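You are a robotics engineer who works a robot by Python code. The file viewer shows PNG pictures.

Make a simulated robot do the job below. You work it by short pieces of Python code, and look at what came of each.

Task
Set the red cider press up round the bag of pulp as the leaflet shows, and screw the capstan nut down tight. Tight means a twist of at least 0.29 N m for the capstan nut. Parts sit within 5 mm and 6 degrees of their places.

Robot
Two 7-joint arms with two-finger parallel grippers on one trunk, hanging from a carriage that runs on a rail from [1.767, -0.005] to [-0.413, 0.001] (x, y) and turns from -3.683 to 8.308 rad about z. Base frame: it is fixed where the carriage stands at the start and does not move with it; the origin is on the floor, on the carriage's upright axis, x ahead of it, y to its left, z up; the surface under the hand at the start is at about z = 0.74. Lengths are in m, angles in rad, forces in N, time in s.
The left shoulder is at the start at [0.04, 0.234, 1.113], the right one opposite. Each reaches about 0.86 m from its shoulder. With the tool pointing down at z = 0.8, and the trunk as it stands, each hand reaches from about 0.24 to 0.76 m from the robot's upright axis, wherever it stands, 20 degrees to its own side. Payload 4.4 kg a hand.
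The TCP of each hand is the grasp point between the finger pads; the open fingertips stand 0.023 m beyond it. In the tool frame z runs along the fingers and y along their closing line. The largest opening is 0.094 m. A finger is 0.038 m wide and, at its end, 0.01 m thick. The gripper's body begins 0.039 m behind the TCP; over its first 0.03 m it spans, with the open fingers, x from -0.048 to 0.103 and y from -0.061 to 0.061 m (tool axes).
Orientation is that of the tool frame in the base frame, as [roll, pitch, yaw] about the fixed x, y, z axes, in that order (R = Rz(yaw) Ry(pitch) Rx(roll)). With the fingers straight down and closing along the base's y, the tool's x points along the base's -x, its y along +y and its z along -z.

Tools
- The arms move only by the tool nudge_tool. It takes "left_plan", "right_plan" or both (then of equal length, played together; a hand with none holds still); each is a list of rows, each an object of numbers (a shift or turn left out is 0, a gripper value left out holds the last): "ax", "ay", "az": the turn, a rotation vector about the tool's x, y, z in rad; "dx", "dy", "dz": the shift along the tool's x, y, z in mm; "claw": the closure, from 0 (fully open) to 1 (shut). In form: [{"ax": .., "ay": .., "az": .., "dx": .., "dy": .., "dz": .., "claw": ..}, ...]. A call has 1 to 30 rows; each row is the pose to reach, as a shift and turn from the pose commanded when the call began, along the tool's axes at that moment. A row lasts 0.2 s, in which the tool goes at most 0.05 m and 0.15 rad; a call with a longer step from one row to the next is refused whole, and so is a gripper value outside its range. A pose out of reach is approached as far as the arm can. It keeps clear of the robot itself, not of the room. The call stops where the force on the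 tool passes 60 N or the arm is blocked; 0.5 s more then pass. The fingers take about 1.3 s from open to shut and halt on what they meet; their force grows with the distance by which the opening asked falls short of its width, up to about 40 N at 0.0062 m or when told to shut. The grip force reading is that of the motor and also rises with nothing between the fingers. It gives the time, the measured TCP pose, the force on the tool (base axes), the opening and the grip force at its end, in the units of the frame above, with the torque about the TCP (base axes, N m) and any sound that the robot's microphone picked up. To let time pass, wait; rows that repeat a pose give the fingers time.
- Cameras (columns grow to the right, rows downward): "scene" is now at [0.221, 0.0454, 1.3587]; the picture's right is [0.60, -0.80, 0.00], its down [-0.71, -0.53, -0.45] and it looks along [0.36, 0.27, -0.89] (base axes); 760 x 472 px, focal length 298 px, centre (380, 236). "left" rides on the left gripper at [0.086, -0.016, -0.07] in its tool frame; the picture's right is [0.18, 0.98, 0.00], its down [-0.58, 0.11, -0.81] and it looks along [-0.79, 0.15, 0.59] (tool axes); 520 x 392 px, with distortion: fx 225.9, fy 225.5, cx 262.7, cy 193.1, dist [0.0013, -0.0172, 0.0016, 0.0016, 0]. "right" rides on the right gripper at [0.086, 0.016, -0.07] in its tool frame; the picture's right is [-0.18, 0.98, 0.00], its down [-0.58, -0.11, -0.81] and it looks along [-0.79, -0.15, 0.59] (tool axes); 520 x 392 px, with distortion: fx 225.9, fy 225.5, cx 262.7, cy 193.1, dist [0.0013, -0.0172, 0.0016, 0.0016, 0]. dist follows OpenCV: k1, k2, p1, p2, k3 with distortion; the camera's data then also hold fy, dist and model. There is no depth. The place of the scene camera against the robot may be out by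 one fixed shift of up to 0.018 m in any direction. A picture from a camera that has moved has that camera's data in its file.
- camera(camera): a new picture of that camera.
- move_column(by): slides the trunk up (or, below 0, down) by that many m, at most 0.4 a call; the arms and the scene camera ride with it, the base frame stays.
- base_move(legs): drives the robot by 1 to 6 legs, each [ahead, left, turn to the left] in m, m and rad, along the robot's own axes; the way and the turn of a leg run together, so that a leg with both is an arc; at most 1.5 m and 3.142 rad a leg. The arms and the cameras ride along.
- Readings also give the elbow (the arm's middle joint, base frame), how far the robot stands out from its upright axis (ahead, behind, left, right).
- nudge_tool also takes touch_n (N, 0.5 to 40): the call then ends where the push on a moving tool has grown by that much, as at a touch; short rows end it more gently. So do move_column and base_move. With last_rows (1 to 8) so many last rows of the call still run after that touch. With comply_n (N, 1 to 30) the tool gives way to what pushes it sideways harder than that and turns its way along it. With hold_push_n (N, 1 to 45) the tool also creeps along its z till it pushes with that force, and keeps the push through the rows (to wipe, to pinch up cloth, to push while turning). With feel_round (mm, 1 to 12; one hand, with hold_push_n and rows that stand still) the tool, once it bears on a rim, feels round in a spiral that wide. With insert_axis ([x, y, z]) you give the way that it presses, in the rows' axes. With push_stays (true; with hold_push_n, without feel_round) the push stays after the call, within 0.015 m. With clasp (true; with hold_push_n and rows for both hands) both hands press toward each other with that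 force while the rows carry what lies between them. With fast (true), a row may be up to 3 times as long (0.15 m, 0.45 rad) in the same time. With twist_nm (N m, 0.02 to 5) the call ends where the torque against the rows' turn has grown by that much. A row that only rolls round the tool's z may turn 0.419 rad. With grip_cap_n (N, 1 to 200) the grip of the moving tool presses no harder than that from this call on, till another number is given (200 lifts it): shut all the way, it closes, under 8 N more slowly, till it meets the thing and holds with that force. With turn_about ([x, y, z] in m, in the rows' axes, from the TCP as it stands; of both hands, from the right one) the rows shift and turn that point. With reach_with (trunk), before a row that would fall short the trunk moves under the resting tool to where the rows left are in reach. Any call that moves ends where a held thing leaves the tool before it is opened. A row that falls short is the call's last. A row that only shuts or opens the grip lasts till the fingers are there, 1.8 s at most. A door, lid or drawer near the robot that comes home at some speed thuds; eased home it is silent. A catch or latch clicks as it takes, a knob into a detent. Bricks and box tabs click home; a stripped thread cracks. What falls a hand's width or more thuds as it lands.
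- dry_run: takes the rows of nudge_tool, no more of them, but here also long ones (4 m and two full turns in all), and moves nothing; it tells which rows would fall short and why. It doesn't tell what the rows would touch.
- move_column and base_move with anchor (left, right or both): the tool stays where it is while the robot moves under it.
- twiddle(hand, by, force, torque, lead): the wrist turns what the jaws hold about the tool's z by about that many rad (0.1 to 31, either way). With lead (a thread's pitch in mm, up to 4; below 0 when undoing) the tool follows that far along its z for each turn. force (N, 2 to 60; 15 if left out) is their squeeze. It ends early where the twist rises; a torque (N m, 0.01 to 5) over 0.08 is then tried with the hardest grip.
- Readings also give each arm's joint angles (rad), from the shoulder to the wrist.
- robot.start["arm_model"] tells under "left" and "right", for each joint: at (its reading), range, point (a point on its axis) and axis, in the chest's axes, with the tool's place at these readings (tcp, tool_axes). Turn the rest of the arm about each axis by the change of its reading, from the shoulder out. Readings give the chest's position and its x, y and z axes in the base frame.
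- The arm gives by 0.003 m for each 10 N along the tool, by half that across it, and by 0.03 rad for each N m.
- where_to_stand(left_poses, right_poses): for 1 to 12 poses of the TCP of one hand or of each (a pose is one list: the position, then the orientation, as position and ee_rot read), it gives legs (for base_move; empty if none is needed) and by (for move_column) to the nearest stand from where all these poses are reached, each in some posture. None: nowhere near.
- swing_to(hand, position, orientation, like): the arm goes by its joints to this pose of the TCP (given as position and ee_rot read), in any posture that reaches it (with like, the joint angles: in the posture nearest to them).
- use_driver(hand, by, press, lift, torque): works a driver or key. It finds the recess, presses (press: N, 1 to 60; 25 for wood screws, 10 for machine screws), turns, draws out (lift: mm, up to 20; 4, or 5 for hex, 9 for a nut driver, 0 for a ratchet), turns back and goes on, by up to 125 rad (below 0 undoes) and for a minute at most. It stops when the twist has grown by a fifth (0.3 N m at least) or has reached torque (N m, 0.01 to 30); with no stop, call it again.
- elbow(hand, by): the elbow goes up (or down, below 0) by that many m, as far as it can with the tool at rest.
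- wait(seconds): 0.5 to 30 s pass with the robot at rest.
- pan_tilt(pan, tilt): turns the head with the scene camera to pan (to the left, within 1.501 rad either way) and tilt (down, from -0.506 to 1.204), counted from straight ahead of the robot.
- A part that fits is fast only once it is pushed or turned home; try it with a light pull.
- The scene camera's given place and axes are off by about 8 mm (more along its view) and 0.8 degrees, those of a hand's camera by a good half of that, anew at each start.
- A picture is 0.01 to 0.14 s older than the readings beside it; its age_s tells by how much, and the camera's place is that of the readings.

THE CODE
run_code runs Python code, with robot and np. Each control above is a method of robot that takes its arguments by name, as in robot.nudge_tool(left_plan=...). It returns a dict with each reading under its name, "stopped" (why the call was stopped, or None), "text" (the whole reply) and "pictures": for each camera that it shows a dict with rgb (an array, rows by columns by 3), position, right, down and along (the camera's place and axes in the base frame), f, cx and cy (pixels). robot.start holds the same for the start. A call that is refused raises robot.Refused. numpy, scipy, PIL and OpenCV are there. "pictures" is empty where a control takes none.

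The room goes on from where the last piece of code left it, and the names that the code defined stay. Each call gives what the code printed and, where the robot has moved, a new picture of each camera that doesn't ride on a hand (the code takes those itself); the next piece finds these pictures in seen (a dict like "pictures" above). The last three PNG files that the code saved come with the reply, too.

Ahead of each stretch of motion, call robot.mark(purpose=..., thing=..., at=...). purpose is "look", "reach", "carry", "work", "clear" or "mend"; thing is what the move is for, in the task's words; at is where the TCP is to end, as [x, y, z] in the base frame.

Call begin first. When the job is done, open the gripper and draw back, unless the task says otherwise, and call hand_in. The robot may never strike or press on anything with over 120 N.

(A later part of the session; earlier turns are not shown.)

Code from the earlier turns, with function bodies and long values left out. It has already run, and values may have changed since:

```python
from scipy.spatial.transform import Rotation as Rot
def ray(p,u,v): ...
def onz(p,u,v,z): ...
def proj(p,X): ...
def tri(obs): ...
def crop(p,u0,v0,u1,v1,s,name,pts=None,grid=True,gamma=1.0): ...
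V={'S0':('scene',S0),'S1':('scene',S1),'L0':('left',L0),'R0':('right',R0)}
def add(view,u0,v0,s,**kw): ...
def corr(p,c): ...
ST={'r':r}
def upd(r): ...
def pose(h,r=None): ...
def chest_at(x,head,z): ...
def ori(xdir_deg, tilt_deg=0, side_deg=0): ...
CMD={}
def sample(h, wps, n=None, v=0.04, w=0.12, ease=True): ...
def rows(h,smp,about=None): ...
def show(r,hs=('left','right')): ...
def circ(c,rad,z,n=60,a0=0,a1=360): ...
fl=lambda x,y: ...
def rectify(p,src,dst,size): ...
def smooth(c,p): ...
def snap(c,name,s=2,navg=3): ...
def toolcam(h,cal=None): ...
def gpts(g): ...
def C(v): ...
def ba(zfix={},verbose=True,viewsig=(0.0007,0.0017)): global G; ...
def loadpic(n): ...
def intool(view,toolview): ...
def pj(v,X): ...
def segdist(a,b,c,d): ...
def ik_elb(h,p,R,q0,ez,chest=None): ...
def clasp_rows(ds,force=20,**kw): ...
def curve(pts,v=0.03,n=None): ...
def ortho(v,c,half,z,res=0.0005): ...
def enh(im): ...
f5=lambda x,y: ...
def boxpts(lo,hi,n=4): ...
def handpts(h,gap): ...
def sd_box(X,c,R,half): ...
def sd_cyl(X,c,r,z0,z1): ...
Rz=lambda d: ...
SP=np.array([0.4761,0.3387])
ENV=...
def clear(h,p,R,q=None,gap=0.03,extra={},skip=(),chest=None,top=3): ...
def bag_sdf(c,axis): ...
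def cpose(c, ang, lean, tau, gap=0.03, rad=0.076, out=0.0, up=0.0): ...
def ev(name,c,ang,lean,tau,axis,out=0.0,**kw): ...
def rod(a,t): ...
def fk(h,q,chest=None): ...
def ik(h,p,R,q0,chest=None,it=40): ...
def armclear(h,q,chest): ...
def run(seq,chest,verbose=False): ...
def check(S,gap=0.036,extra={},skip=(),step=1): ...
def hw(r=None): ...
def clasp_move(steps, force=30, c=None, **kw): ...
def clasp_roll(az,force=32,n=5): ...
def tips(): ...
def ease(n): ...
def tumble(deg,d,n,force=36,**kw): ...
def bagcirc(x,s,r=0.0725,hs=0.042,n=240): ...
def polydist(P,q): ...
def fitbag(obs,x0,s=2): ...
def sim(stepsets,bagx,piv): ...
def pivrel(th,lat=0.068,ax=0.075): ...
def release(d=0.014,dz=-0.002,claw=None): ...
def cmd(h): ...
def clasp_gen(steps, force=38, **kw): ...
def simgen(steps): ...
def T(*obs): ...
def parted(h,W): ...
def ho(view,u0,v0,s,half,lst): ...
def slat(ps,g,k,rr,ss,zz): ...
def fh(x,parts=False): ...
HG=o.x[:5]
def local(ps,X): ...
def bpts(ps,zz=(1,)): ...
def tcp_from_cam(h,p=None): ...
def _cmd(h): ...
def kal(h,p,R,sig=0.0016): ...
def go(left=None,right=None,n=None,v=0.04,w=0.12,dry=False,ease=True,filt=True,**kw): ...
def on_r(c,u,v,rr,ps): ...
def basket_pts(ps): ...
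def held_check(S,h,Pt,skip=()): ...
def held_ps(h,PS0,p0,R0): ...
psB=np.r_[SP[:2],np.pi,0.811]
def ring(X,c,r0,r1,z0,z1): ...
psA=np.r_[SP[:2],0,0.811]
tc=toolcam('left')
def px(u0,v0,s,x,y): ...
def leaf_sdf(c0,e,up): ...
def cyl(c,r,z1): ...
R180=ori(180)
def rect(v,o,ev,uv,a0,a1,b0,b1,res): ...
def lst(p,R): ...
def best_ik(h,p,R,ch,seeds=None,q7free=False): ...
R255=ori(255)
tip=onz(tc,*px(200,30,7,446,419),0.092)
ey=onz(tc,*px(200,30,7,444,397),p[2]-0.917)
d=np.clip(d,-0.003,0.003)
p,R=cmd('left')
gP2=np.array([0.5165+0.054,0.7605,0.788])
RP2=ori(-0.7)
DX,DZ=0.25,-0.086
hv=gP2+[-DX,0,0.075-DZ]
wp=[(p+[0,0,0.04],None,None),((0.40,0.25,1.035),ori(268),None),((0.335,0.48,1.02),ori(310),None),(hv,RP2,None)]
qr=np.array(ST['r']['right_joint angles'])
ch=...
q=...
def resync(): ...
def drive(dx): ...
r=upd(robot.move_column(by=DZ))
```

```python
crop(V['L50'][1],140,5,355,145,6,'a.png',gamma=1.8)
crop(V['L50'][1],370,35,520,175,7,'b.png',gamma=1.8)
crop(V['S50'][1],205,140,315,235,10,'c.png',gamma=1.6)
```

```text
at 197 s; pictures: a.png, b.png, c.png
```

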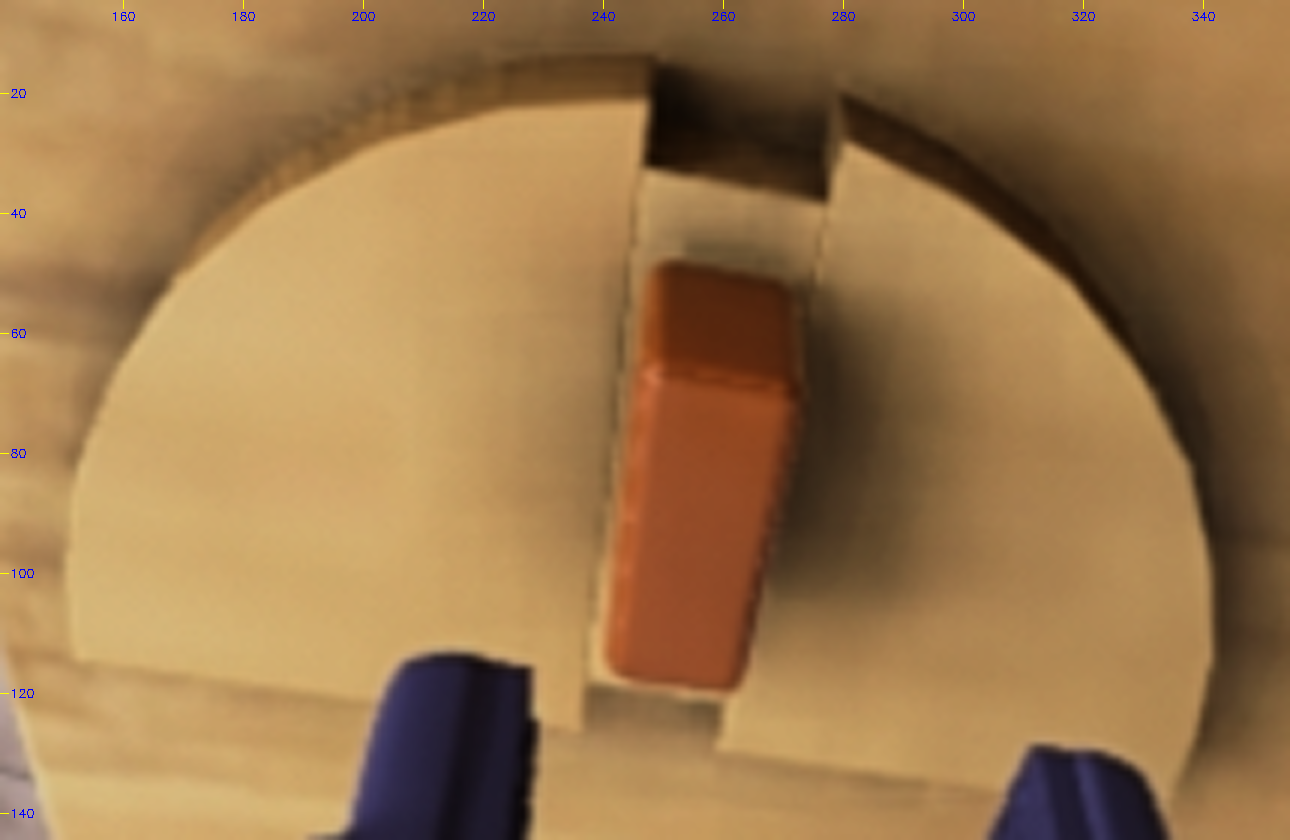

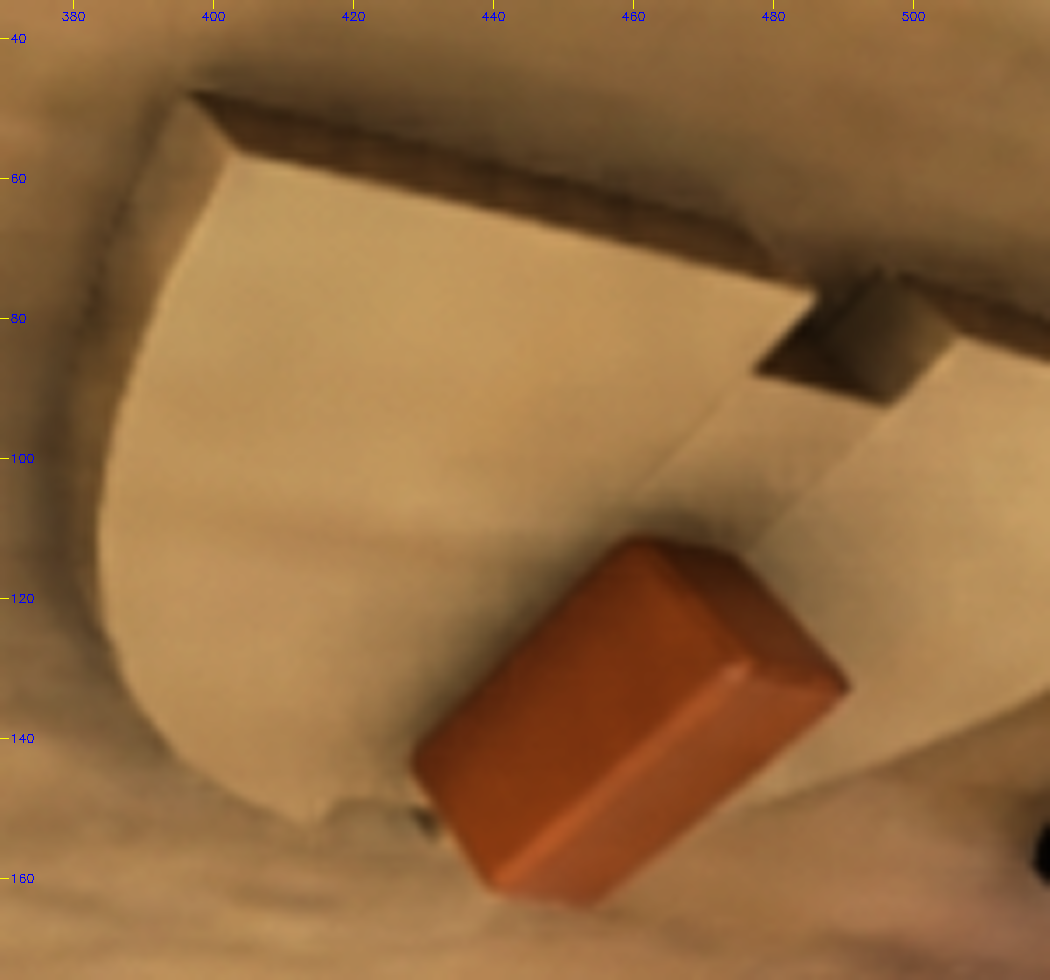

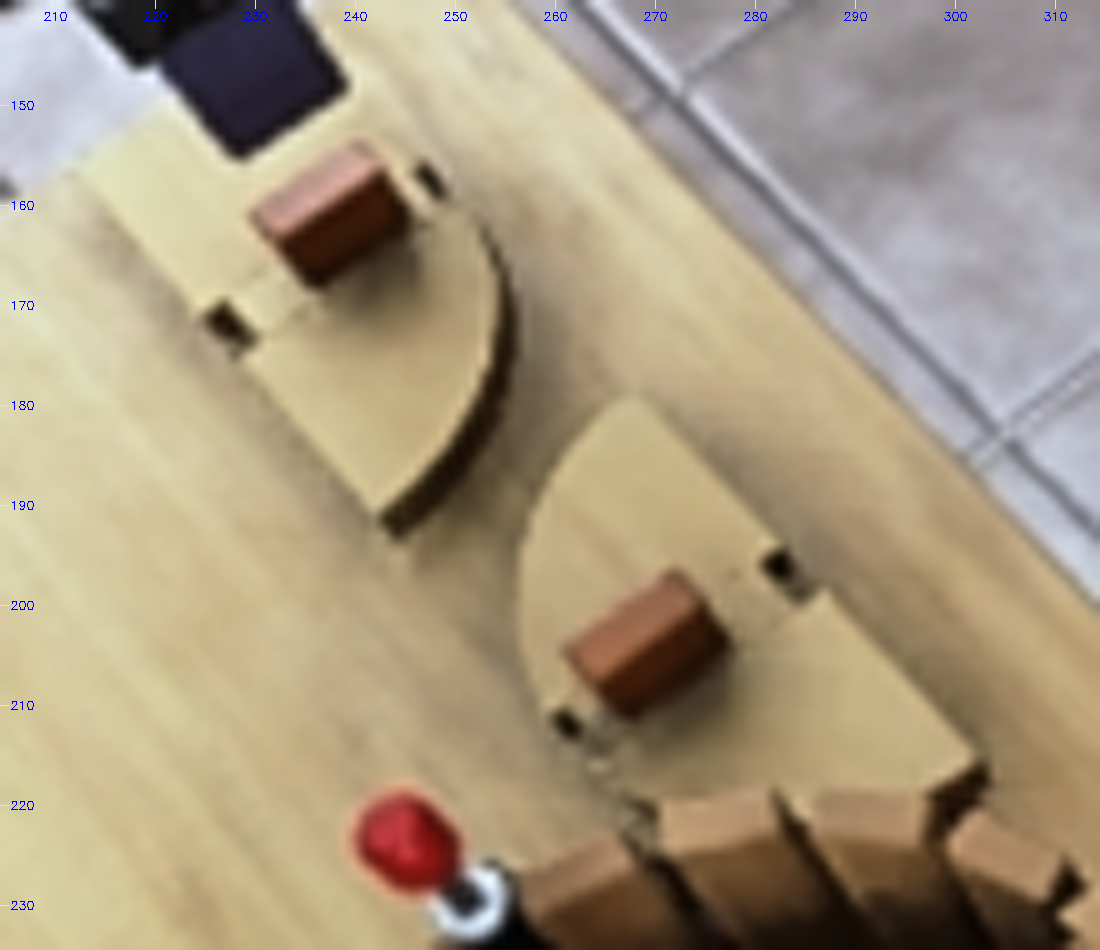

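```python
c=C('L50'); zt=0.753
def A2(x,y,z=zt): return onz(c,*px(140,5,6,x,y),z)
def B2(x,y,z=zt): return onz(c,*px(370,35,7,x,y),z)
arc=np.array([A2(*a) for a in ((74,657),(66,570),(78,470),(118,375),(177,282),(270,203),(380,143),(510,106),(646,99),(848,143),(965,203),(1068,283),(1140,370),(1193,467),(1214,570),(1210,675),(1180,785))])
from scipy.optimize import least_squares
s=least_squares(lambda x: np.linalg.norm(arc[:,:2]-x[:2],axis=1)-x[2],[0.515,0.76,0.083]); print('circle',s.x,np.round(s.fun*1000,1))
edge=np.array([A2(*a) for a in ((74,657),(350,698),(581,731),(716,749),(990,790))]); print(edge)
kk=np.polyfit(edge[:,1],edge[:,0],1); print('edge slope deg',np.degrees(kk[0]),np.polyval(kk,s.x[1]))
for nm,a in (('notch out',(646,99)),('notch out',(848,143)),('notch in',(641,166)),('notch in',(827,204)),('cn in',(588,681)),('cn in',(724,700)),('hbase',(650,258)),('hbase',(792,283))): print(nm,A2(*a))
for z in (0.776,0.778,0.780): print(z,[A2(*a,z).round(4).tolist() for a in ((640,366),(803,396),(742,694),(603,673))])
print('thick',[A2(656,54,z).round(4).tolist() for z in (0.738,0.740,0.742)])
print('p1',[B2(*a).round(4).tolist() for a in ((232,154),(818,291),(752,372),(890,407),(958,336),(632,535),(742,553),(410,765))])
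for z in (0.776,0.778,0.780): print(z,[B2(*a,z).round(4).tolist() for a in ((745,660),(853,686),(592,910),(490,892))])
print('thick',[B2(187,90,z).round(4).tolist() for z in (0.738,0.740,0.742)])
print(T((('L50',370,35,7),232,154),(('L35',280,0,6),671,446),(('L36',300,0,5),561,523)))
```

```text
circle [0.5119 0.7645 0.0855] [ 0.2 -0.  -0.  -0.4  0.1 -0.1  0.1  0.2  0.2 -0.1 -0.3 -0.2 -0.1  0.4  0.1 -0.2 -0. ]
[[0.5143 0.8501 0.753 ]
 [0.5138 0.8105 0.753 ]
 [0.5136 0.7755 0.753 ]
 [0.5138 0.7544 0.753 ]
 [0.5134 0.7093 0.753 ]]
edge slope deg 0.30651769140808693 0.5136942437649278
notch out [0.5968 0.7757 0.753 ]
notch out [0.5966 0.7535 0.753 ]
notch in [0.5905 0.7755 0.753 ]
notch in [0.5904 0.7544 0.753 ]
cn in [0.5229 0.7753 0.753 ]
cn in [0.523  0.7547 0.753 ]
hbase [0.5814 0.7733 0.753 ]
hbase [0.5816 0.7566 0.753 ]
0.776 [[0.5797, 0.7733, 0.776], [0.5796, 0.7555, 0.776], [0.5409, 0.7552, 0.776], [0.541, 0.7735, 0.776]]
0.778 [[0.5806, 0.7734, 0.778], [0.5805, 0.7558, 0.778], [0.5423, 0.7555, 0.778], [0.5424, 0.7735, 0.778]]
0.78 [[0.5815, 0.7734, 0.78], [0.5814, 0.7561, 0.78], [0.5437, 0.7558, 0.78], [0.5438, 0.7735, 0.78]]
thick [[0.5969, 0.7751, 0.738], [0.5974, 0.7752, 0.74], [0.598, 0.7752, 0.742]]
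p1 [[0.5954, 0.6632, 0.753], [0.5962, 0.5889, 0.753], [0.5864, 0.5879, 0.753], [0.5864, 0.5672, 0.753], [0.5957, 0.5674, 0.753], [0.5648, 0.5836, 0.753], [0.5655, 0.5671, 0.753], [0.526, 0.5831, 0.753]]
0.776 [[0.5641, 0.581, 0.776], [0.5635, 0.564, 0.776], [0.5235, 0.5631, 0.776], [0.524, 0.5803, 0.776]]
0.778 [[0.5652, 0.5835, 0.778], [0.5646, 0.5668, 0.778], [0.5252, 0.566, 0.778], [0.5257, 0.5829, 0.778]]
0.78 [[0.5663, 0.5861, 0.78], [0.5658, 0.5696, 0.78], [0.5268, 0.5688, 0.78], [0.5273, 0.5855, 0.78]]
thick [[0.5958, 0.6626, 0.738], [0.5964, 0.6638, 0.74], [0.597, 0.665, 0.742]]
[0.5959 0.6634 0.7546] [[1.0, 0.3], [0.3, -0.2], [-0.1, -0.7]]
[0.5959 0.6634 0.7546]
at 197 s; pictures: none, as the robot has not moved
```

```python
def to_cmd(view,X,h):
    t,Rt=V[view][1]['tool2']; p,R=cmd(h); return p+R.apply(Rt.inv().apply(np.array(X)-t))
print(V['L50'][1]['tool2'][0],cmd('left')[0])
cP2=to_cmd('L50',[0.5119,0.7647,0.753],'left'); print(cP2)
RP2=ori(-0.3)
gP2=np.r_[cP2[:2]+0.055*RP2.apply([1,0,0])[:2],0.785]
robot.mark(purpose='reach',thing='far half plate',at=gP2.tolist())
r=go(left=[(gP2+[0,0,0.03],RP2,None),(gP2,RP2,0.65)],n=6)
r=go(left=[(cmd('left')[0],None,1.0)],n=1,ease=False)
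snap('left','L51')
```

```text
[0.5679 0.7602 0.8625] [0.5679 0.7602 0.8625]
[0.5119 0.7647 0.753 ]
t 199.1 stopped: None | chest [0.3088, -0.0007, 1.2812] [0.3097, 0.0029, 0.209]
  left [0.5669 0.764  0.7855] xdir 0.1 z [ 0.003 -0.003 -1.   ] F [-1.0, -0.2, 0.8] T [-0.01, 0.01, 0.01] gap 0.033 0.0 
     q [0.476, 0.99, -0.665, 0.716, 1.299, -1.122, 2.464] elb [0.3595, 0.5572, 1.0949]
   ["left joints allow a turn about the tool's z of: [5.411, -0.524]", 'stops so far: 1, the hardest at 86 N']
  est left [0.5669 0.7641 0.785 ] [ 0.0018 -0.0017 -1.    ]
t 199.9 stopped: None | chest [0.3088, -0.0008, 1.2812] [0.3097, 0.0029, 0.209]
  left [0.567  0.7638 0.7854] xdir 0.1 z [ 0.003 -0.003 -1.   ] F [-0.1, 0.0, 0.2] T [-0.07, 0.04, 0.03] gap 0.0176 39.8 
     q [0.476, 0.99, -0.667, 0.716, 1.299, -1.122, 2.464] elb [0.3636, 0.5558, 1.0969]
   ["left joints allow a turn about the tool's z of: [5.411, -0.524]", 'stops so far: 1, the hardest at 86 N']
  est left [0.5669 0.764  0.785 ] [ 0.0024 -0.0022 -1.    ]
at 200 s; pictures: scene, L51.png
```

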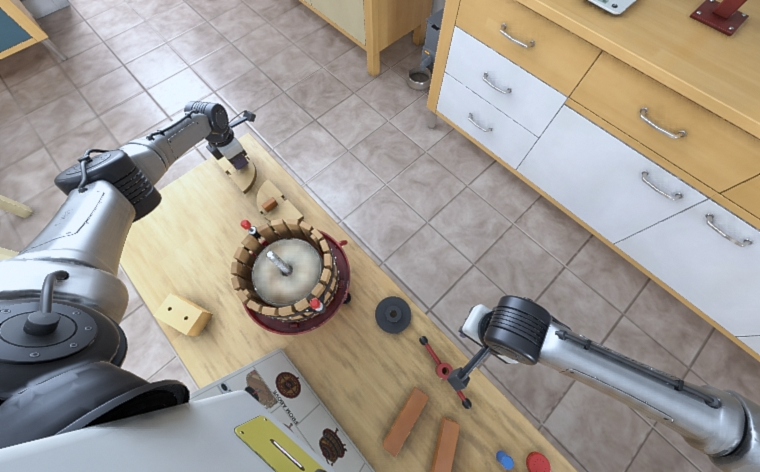

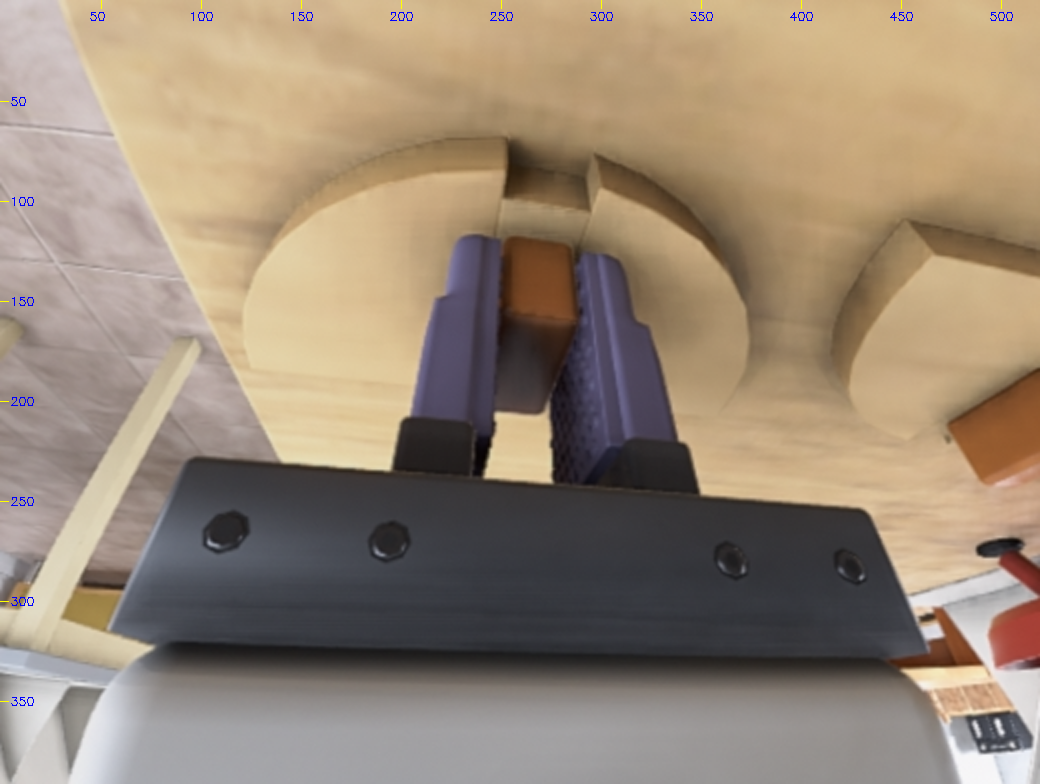

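```python
crop(V['L51'][1],110,50,390,220,4,'a.png',gamma=1.6)
p,R=cmd('left')
tP=np.array([SP[0]-0.055,SP[1],0.907+0.045])
robot.mark(purpose='carry',thing='far half plate',at=tP.tolist())
r=go(left=[(p+[0,0,0.03],None,None),(p+[-0.005,-0.04,0.10],None,None)],v=0.035)
r=drive(-0.21); resync(); show(r,('left','right'))
th=np.radians(np.linspace(-88,88,17))
HP=np.array([[-0.055+0.0855*np.cos(t),0.0855*np.sin(t),z] for t in th for z in (0.032,0.0455)]+[[-0.0532,y,z] for y in np.r_[np.linspace(-0.08,-0.011,8),np.linspace(0.011,0.08,8)] for z in (0.032,0.0455)]+[[-0.044,0,0.04]])
p,R=cmd('left')
hovP=tP+[-0.002,0,0.043]
wp=[((0.335,0.57,0.98),ori(285),None),((0.34,0.41,1.022),ori(210),None),((0.375,0.343,1.02),ori(182),None),(hovP+[-0.006,0,0.012],R180,None),(hovP,R180,None)]
S=go(left=wp,dry=True,v=0.035,w=0.125); S2={'left':sample('left',wp,90,0.035,0.125)}; check(S2,gap=0.018); held_check(S2,'left',HP)
```

```text
t 201.6 stopped: None | chest [0.3088, -0.001, 1.2812] [0.3097, 0.0029, 0.209]
  left [0.5631 0.7221 0.8833] xdir 0.1 z [ 0.003 -0.003 -1.   ] F [-0.1, -0.3, -0.7] T [0.03, -0.01, 0.02] gap 0.0176 40.2 
     q [0.281, 1.278, -0.6, 1.279, 1.377, -1.203, 2.808] elb [0.2893, 0.5946, 1.1671]
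   ["left joints allow a turn about the tool's z of: [5.76, -0.175]", 'stops so far: 1, the hardest at 86 N']
  est left [0.5623 0.7235 0.8842] [ 0.0029 -0.0024 -1.    ]
t 203.6 stopped: None | chest [0.099, -0.0006, 1.2817] [0.1013, -0.0022, 0.211]
  left [0.3504 0.7226 0.8842] xdir 0.2 z [ 0.004 -0.002 -1.   ] F [-0.5, -0.7, -1.2] T [-0.01, -0.05, 0.0] gap 0.0176 40.4 
     q [0.281, 1.279, -0.6, 1.283, 1.377, -1.201, 2.81] elb [0.0788, 0.5934, 1.167]
  right [ 0.4597 -0.0294  0.9139] xdir -167.8 z [ 0.     0.005 -1.   ] F [0.1, 0.2, 0.0] T [-0.01, 0.0, 0.01] gap 0.0419 0.0 
     q [1.243, 0.59, -1.873, 2.149, 1.065, -1.33, 1.66] elb [0.5245, -0.3366, 1.1662]
   ['stops so far: 1, the hardest at 86 N']
29 every row is in reach
left min [(0.032, 'fing', 'spindle', 89), (0.035, 'fing', 'halfA', 89), (0.037, 'hold', 'spindle', 89), (0.04, 'rail', 'spindle', 89), (0.081, 'box', 'spindle', 84)] limit margin 0.09 err 0.1 q [ 0.59  0.93 -0.79  2.23  1.1  -1.81  0.81] elb [0.1778 0.5503 1.0939]
[('spindle', (0.0041, 89)), ('halfA', (0.0115, 89)), ('pin2', (0.0185, 89)), ('pin1', (0.0191, 89)), ('pulp', (0.0415, 89)), ('pins', (0.0892, 13))]
at 204 s; pictures: scene, a.png
```

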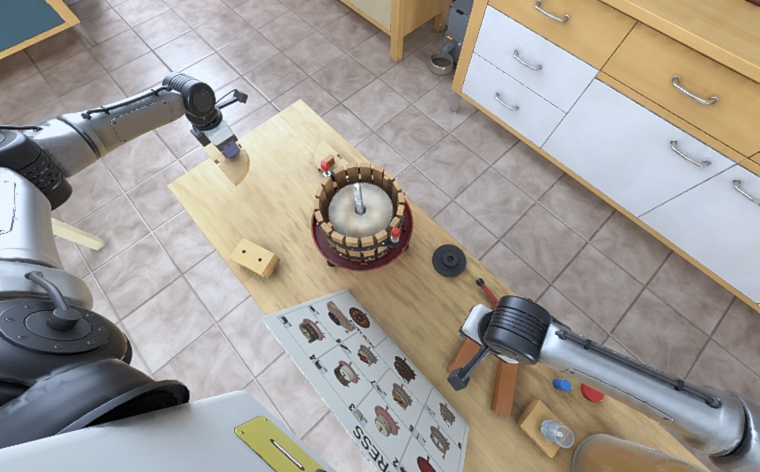

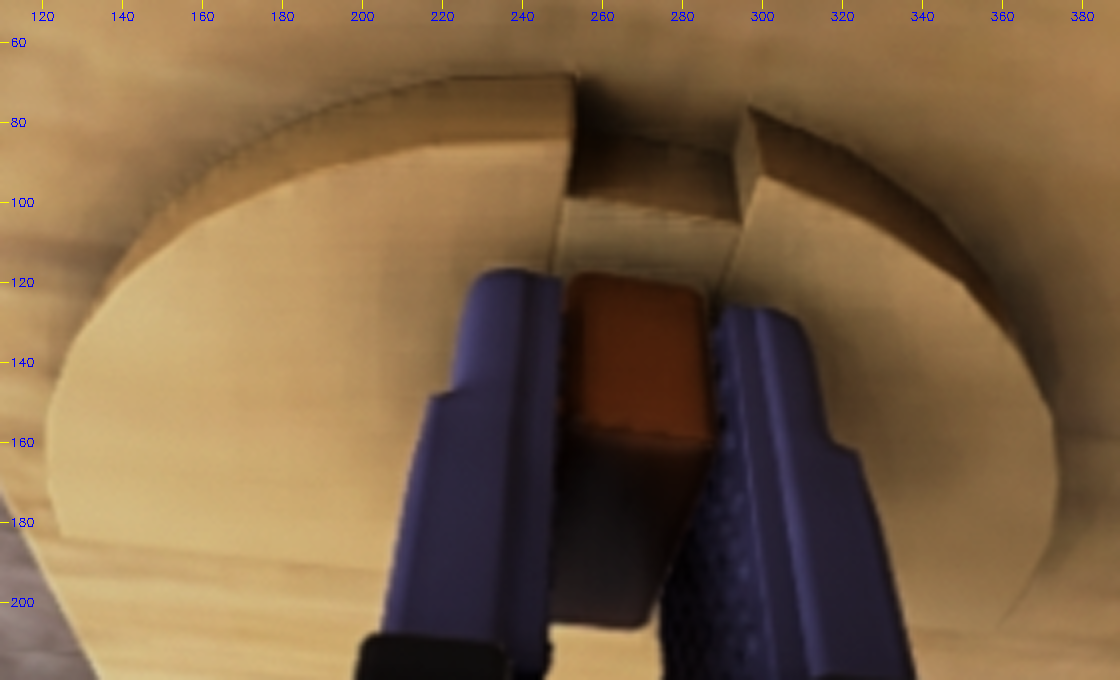

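```python
hovP=tP+[-0.013,0,0.043]
wp=[((0.345,0.57,0.975),ori(285),None),((0.35,0.42,1.015),ori(212),None),((0.38,0.345,1.012),ori(183),None),(hovP,R180,None)]
S2={'left':sample('left',wp,90,0.035,0.125)}; check(S2,gap=0.018); held_check(S2,'left',HP)
r=go(left=wp,v=0.035,w=0.125)
snap('left','L52'); snap('scene','S52')
p,R=cmd('left')
th2=np.linspace(0,2*np.pi,24)
spt=np.c_[SP[0]+0.007*np.cos(th2),SP[1]+0.007*np.sin(th2),th2*0+0.96]
crop(V['L52'][1],100,20,400,260,4,'a.png',pts=proj(C('L52'),np.r_[bpts(psA,(1,)),bpts(psB,(1,)),spt]),gamma=1.0)
crop(V['S52'][1],300,150,420,280,9,'b.png',pts=proj(C('S52'),np.r_[bpts(psA,(1,)),bpts(psB,(1,)),p+R.apply(HP[::2])]),gamma=1.0)
```

```text
left min [(0.035, 'fing', 'halfA', 89), (0.043, 'fing', 'spindle', 89), (0.046, 'hold', 'spindle', 89), (0.048, 'rail', 'spindle', 89), (0.06, 'box', 'spindle', 87)] limit margin 0.13 err 0.1 q [ 0.58  0.97 -0.8   2.26  1.11 -1.79  0.83] elb [0.1703 0.556  1.1003]
[('spindle', (0.0109, 89)), ('halfA', (0.0115, 89)), ('pin1', (0.0192, 61)), ('pin2', (0.0229, 89)), ('pulp', (0.0415, 89)), ('pins', (0.0891, 14))]
t 209.6 stopped: None | chest [0.099, -0.0006, 1.2817] [0.1008, -0.0023, 0.211]
  left [0.4079 0.3378 0.9969] xdir -179.9 z [-0.001 -0.001 -1.   ] F [0.3, 0.3, -0.7] T [0.0, 0.05, 0.02] gap 0.0176 40.6 
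     q [0.576, 0.962, -0.787, 2.271, 1.108, -1.803, 0.831] elb [0.1709, 0.5527, 1.0983]
   ["left joints allow a turn about the tool's z of: [3.84, -2.269]", 'stops so far: 1, the hardest at 86 N']
  est left [0.4081 0.3385 0.9964] [ 0.0005  0.0002 -1.    ]
at 210 s; pictures: scene, S52.png, a.png, b.png
```

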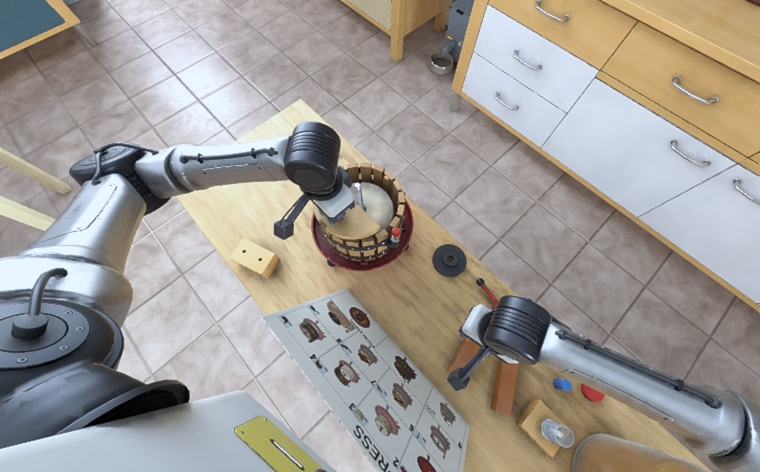

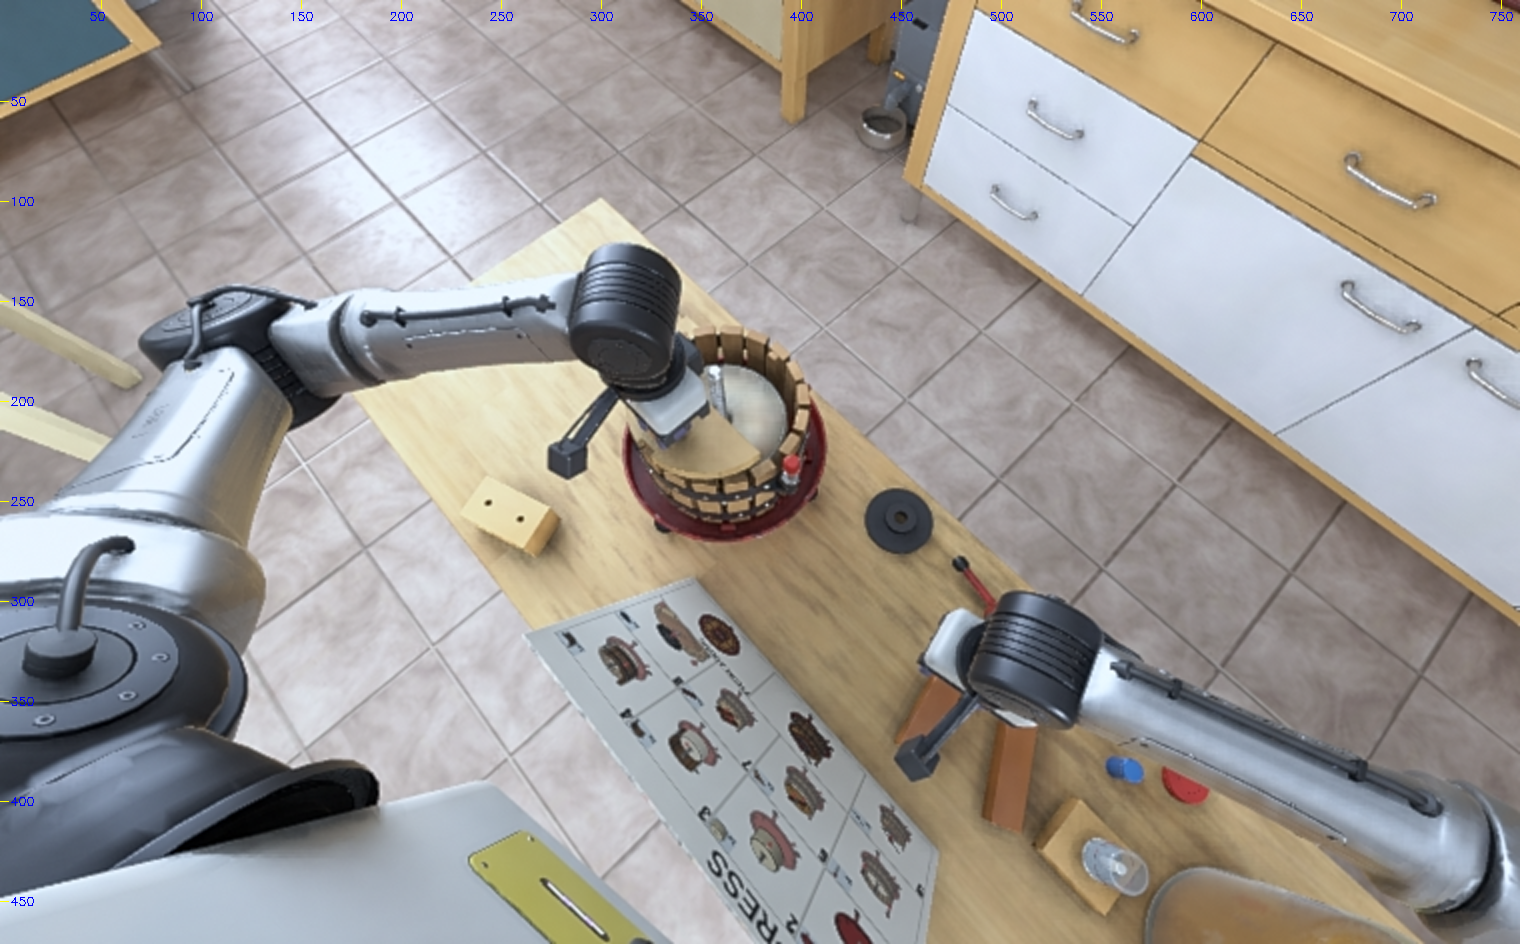

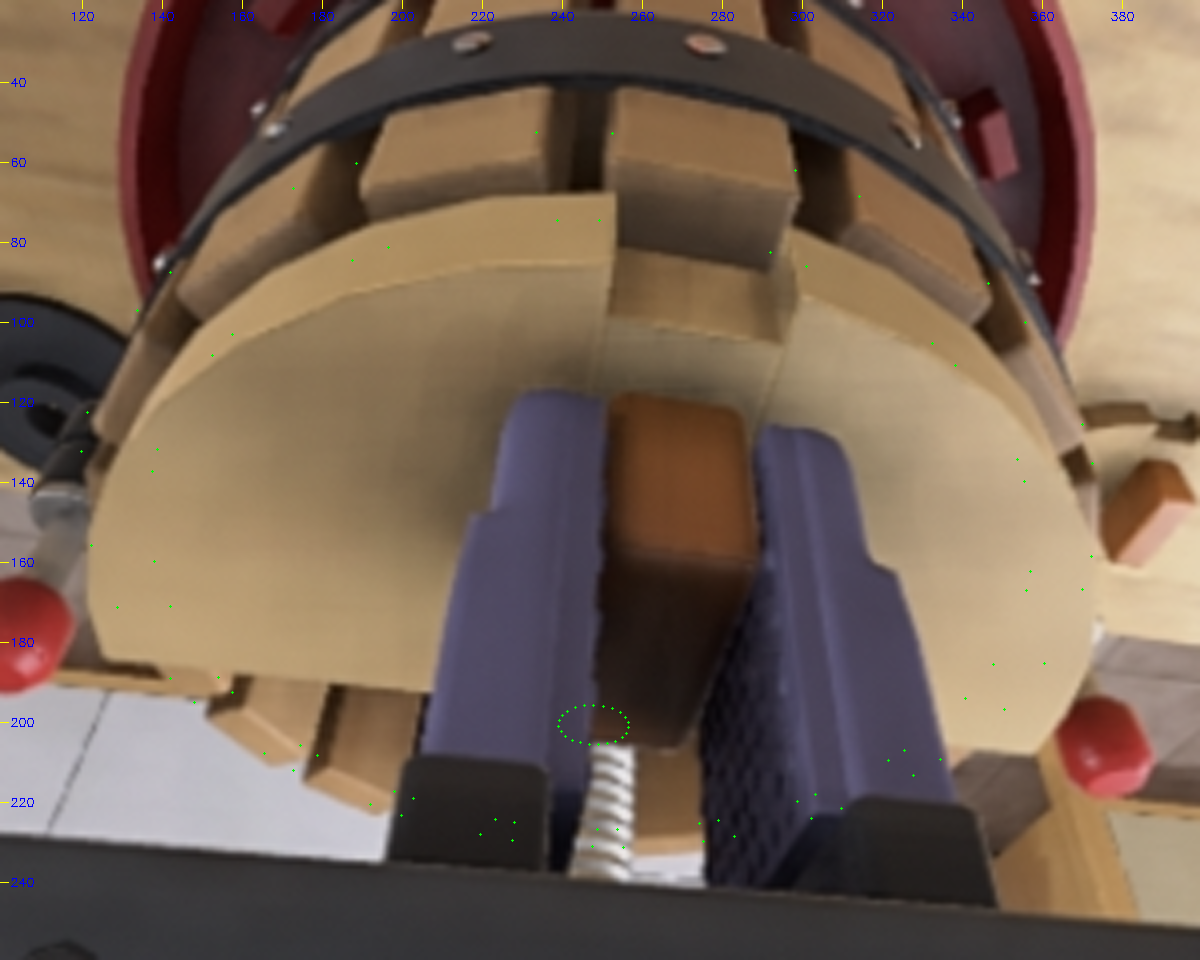

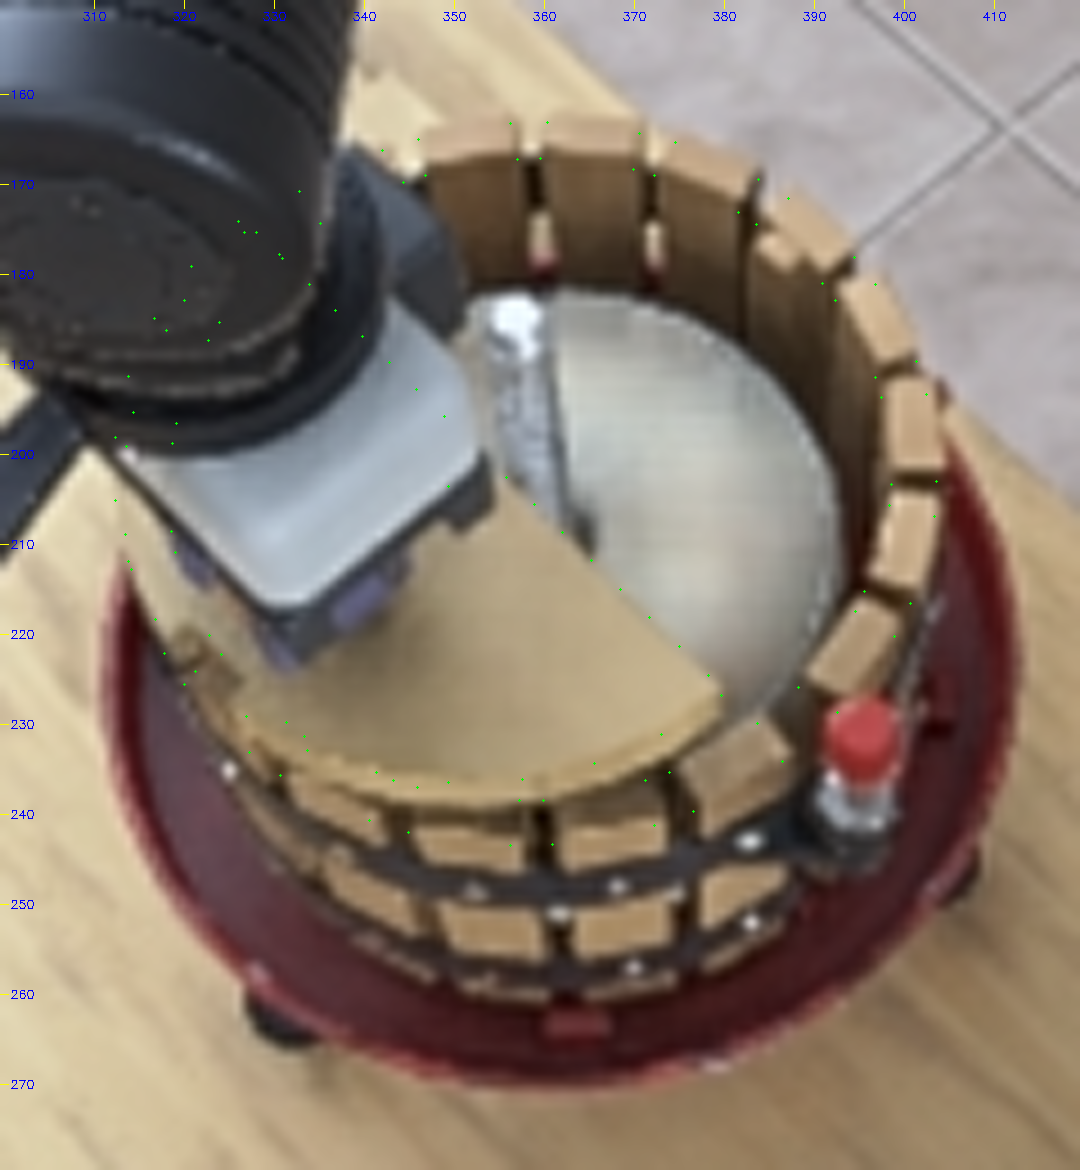

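```python
c=C('L52')
def fit_ring(view,org,obs,ps0,z=0.9375):
    c=C(view); X=np.array([onz(c,*px(*org,x,y),z) for (k,rr,ss),(x,y) in obs.items()])
    def f(t): return np.concatenate([slat(np.r_[t,0],HG,k,rr,ss,1)[:2]-X[i,:2] for i,(k,rr,ss) in enumerate(obs)]+[[(t[2]-ps0[2])*0.03]])
    s=least_squares(f,ps0[:3]); print(s.x[:2],np.degrees(s.x[2]),np.round(s.fun*1000,1)); return s.x
obs={(0,1,1):(606,160),(0,1,-1):(798,200),(1,1,-1):(551,163),(1,1,1):(361,187),(-1,1,1):(840,213),(-1,1,-1):(991,300),(2,1,1):(177,297)}
fb=fit_ring('L52',(100,20,4),obs,psB)
print('pin1',onz(c,*px(100,20,4,1103,747),0.952),'pin2',onz(c,*px(100,20,4,20,635),0.952))
print('spindle right edge',[onz(c,*px(100,20,4,633,760),z) for z in (0.965,0.975)])
arc=np.array([onz(tc,*px(110,50,4,*a),0.032) for a in ((60,535),(45,450),(52,385),(100,303),(200,220),(300,178),(430,147),(570,139),(760,176),(870,225),(965,285),(1020,350),(1055,420),(1058,490),(1040,555),(1003,620))])
s=least_squares(lambda x: np.linalg.norm(arc[:,:2]-x[:2],axis=1)-x[2],[-0.055,0,0.085]); print('circle',s.x,np.round(s.fun*1000,1))
print([onz(tc,*px(110,50,4,*a),0.032) for a in ((570,139),(760,176),(565,196),(742,222),(60,535),(380,572),(1003,620))])
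```

```text
[0.4788 0.34  ] 180.4497337337757 [-0.2  0.8 -0.7 -1.  -0.2 -1.7  0.5 -0.1  0.3  2.4  0.4 -0.8 -0.1  0.4  0.2]
pin1 [0.4753 0.4524 0.952 ] pin2 [0.4776 0.2295 0.952 ]
spindle right edge [array([0.4796, 0.3473, 0.965 ]), array([0.4639, 0.3447, 0.975 ])]
circle [-0.0567  0.0001  0.0861] [ 0.5 -0.3  0.1 -0.2 -0.1 -0.3 -0.1  0.3 -0.  -0.3  0.3  0.2  0.5 -0.  -0.5 -0.1]
[array([ 0.029 , -0.0109,  0.032 ]), array([0.0287, 0.0108, 0.032 ]), array([ 0.0222, -0.0105,  0.032 ]), array([0.0228, 0.0106, 0.032 ]), array([-0.0552, -0.0865,  0.032 ]), array([-0.0562, -0.0327,  0.032 ]), array([-0.0501,  0.0858,  0.032 ])]
at 210 s; pictures: none, as the robot has not moved
```

```python
cen=to_cmd('L52',[0.477,0.3402,0.937],'left'); print(cen, V['L52'][1]['tool2'][0], cmd('left')[0])
tP=np.r_[cen[0]-0.0558,cen[1],0.9525]
robot.mark(purpose='carry',thing='far half plate',at=tP.tolist())
r=go(left=[(np.r_[tP[:2],0.990],R180,None),(np.r_[tP[:2],0.97],R180,None),(np.r_[tP[:2],0.946],R180,None)],n=12,ease=False,touch_n=3.5)
snap('left','L53'); snap('scene','S53')
crop(V['L53'][1],100,20,400,260,4,'a.png')
crop(V['S53'][1],300,150,420,280,9,'b.png')
```

```text
[0.477  0.3402 0.9366] [0.4081 0.3384 0.9967] [0.4081 0.3385 0.9964]
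t 211.3 stopped: stopped in row 6 (left hand): the force on the tool changed by as much as was asked; the commanded pose now lies on the row's line, as far along as the tool got | chest [0.099, -0.0005, 1.2817] [0.1008, -0.0023, 0.211]
  left [0.4201 0.3401 0.9855] xdir -179.8 z [-0.001 -0.001 -1.   ] F [0.2, -0.2, 0.2] T [-0.01, 0.04, 0.05] gap 0.0176 39.9 
     q [0.578, 0.937, -0.803, 2.215, 1.082, -1.785, 0.798] elb [0.1735, 0.5508, 1.0918]
   ["left joints allow a turn about the tool's z of: [3.84, -2.269]", 'stops so far: 1, the hardest at 86 N', "stopped in row 6 (left hand): the force on the tool changed by as much as was asked; the commanded pose now lies on the row's line, as far along as the tool got"]
  est left [0.4203 0.3406 0.9848] [-0.0011 -0.0005 -1.    ]
at 211 s; pictures: scene, S53.png, a.png, b.png
```

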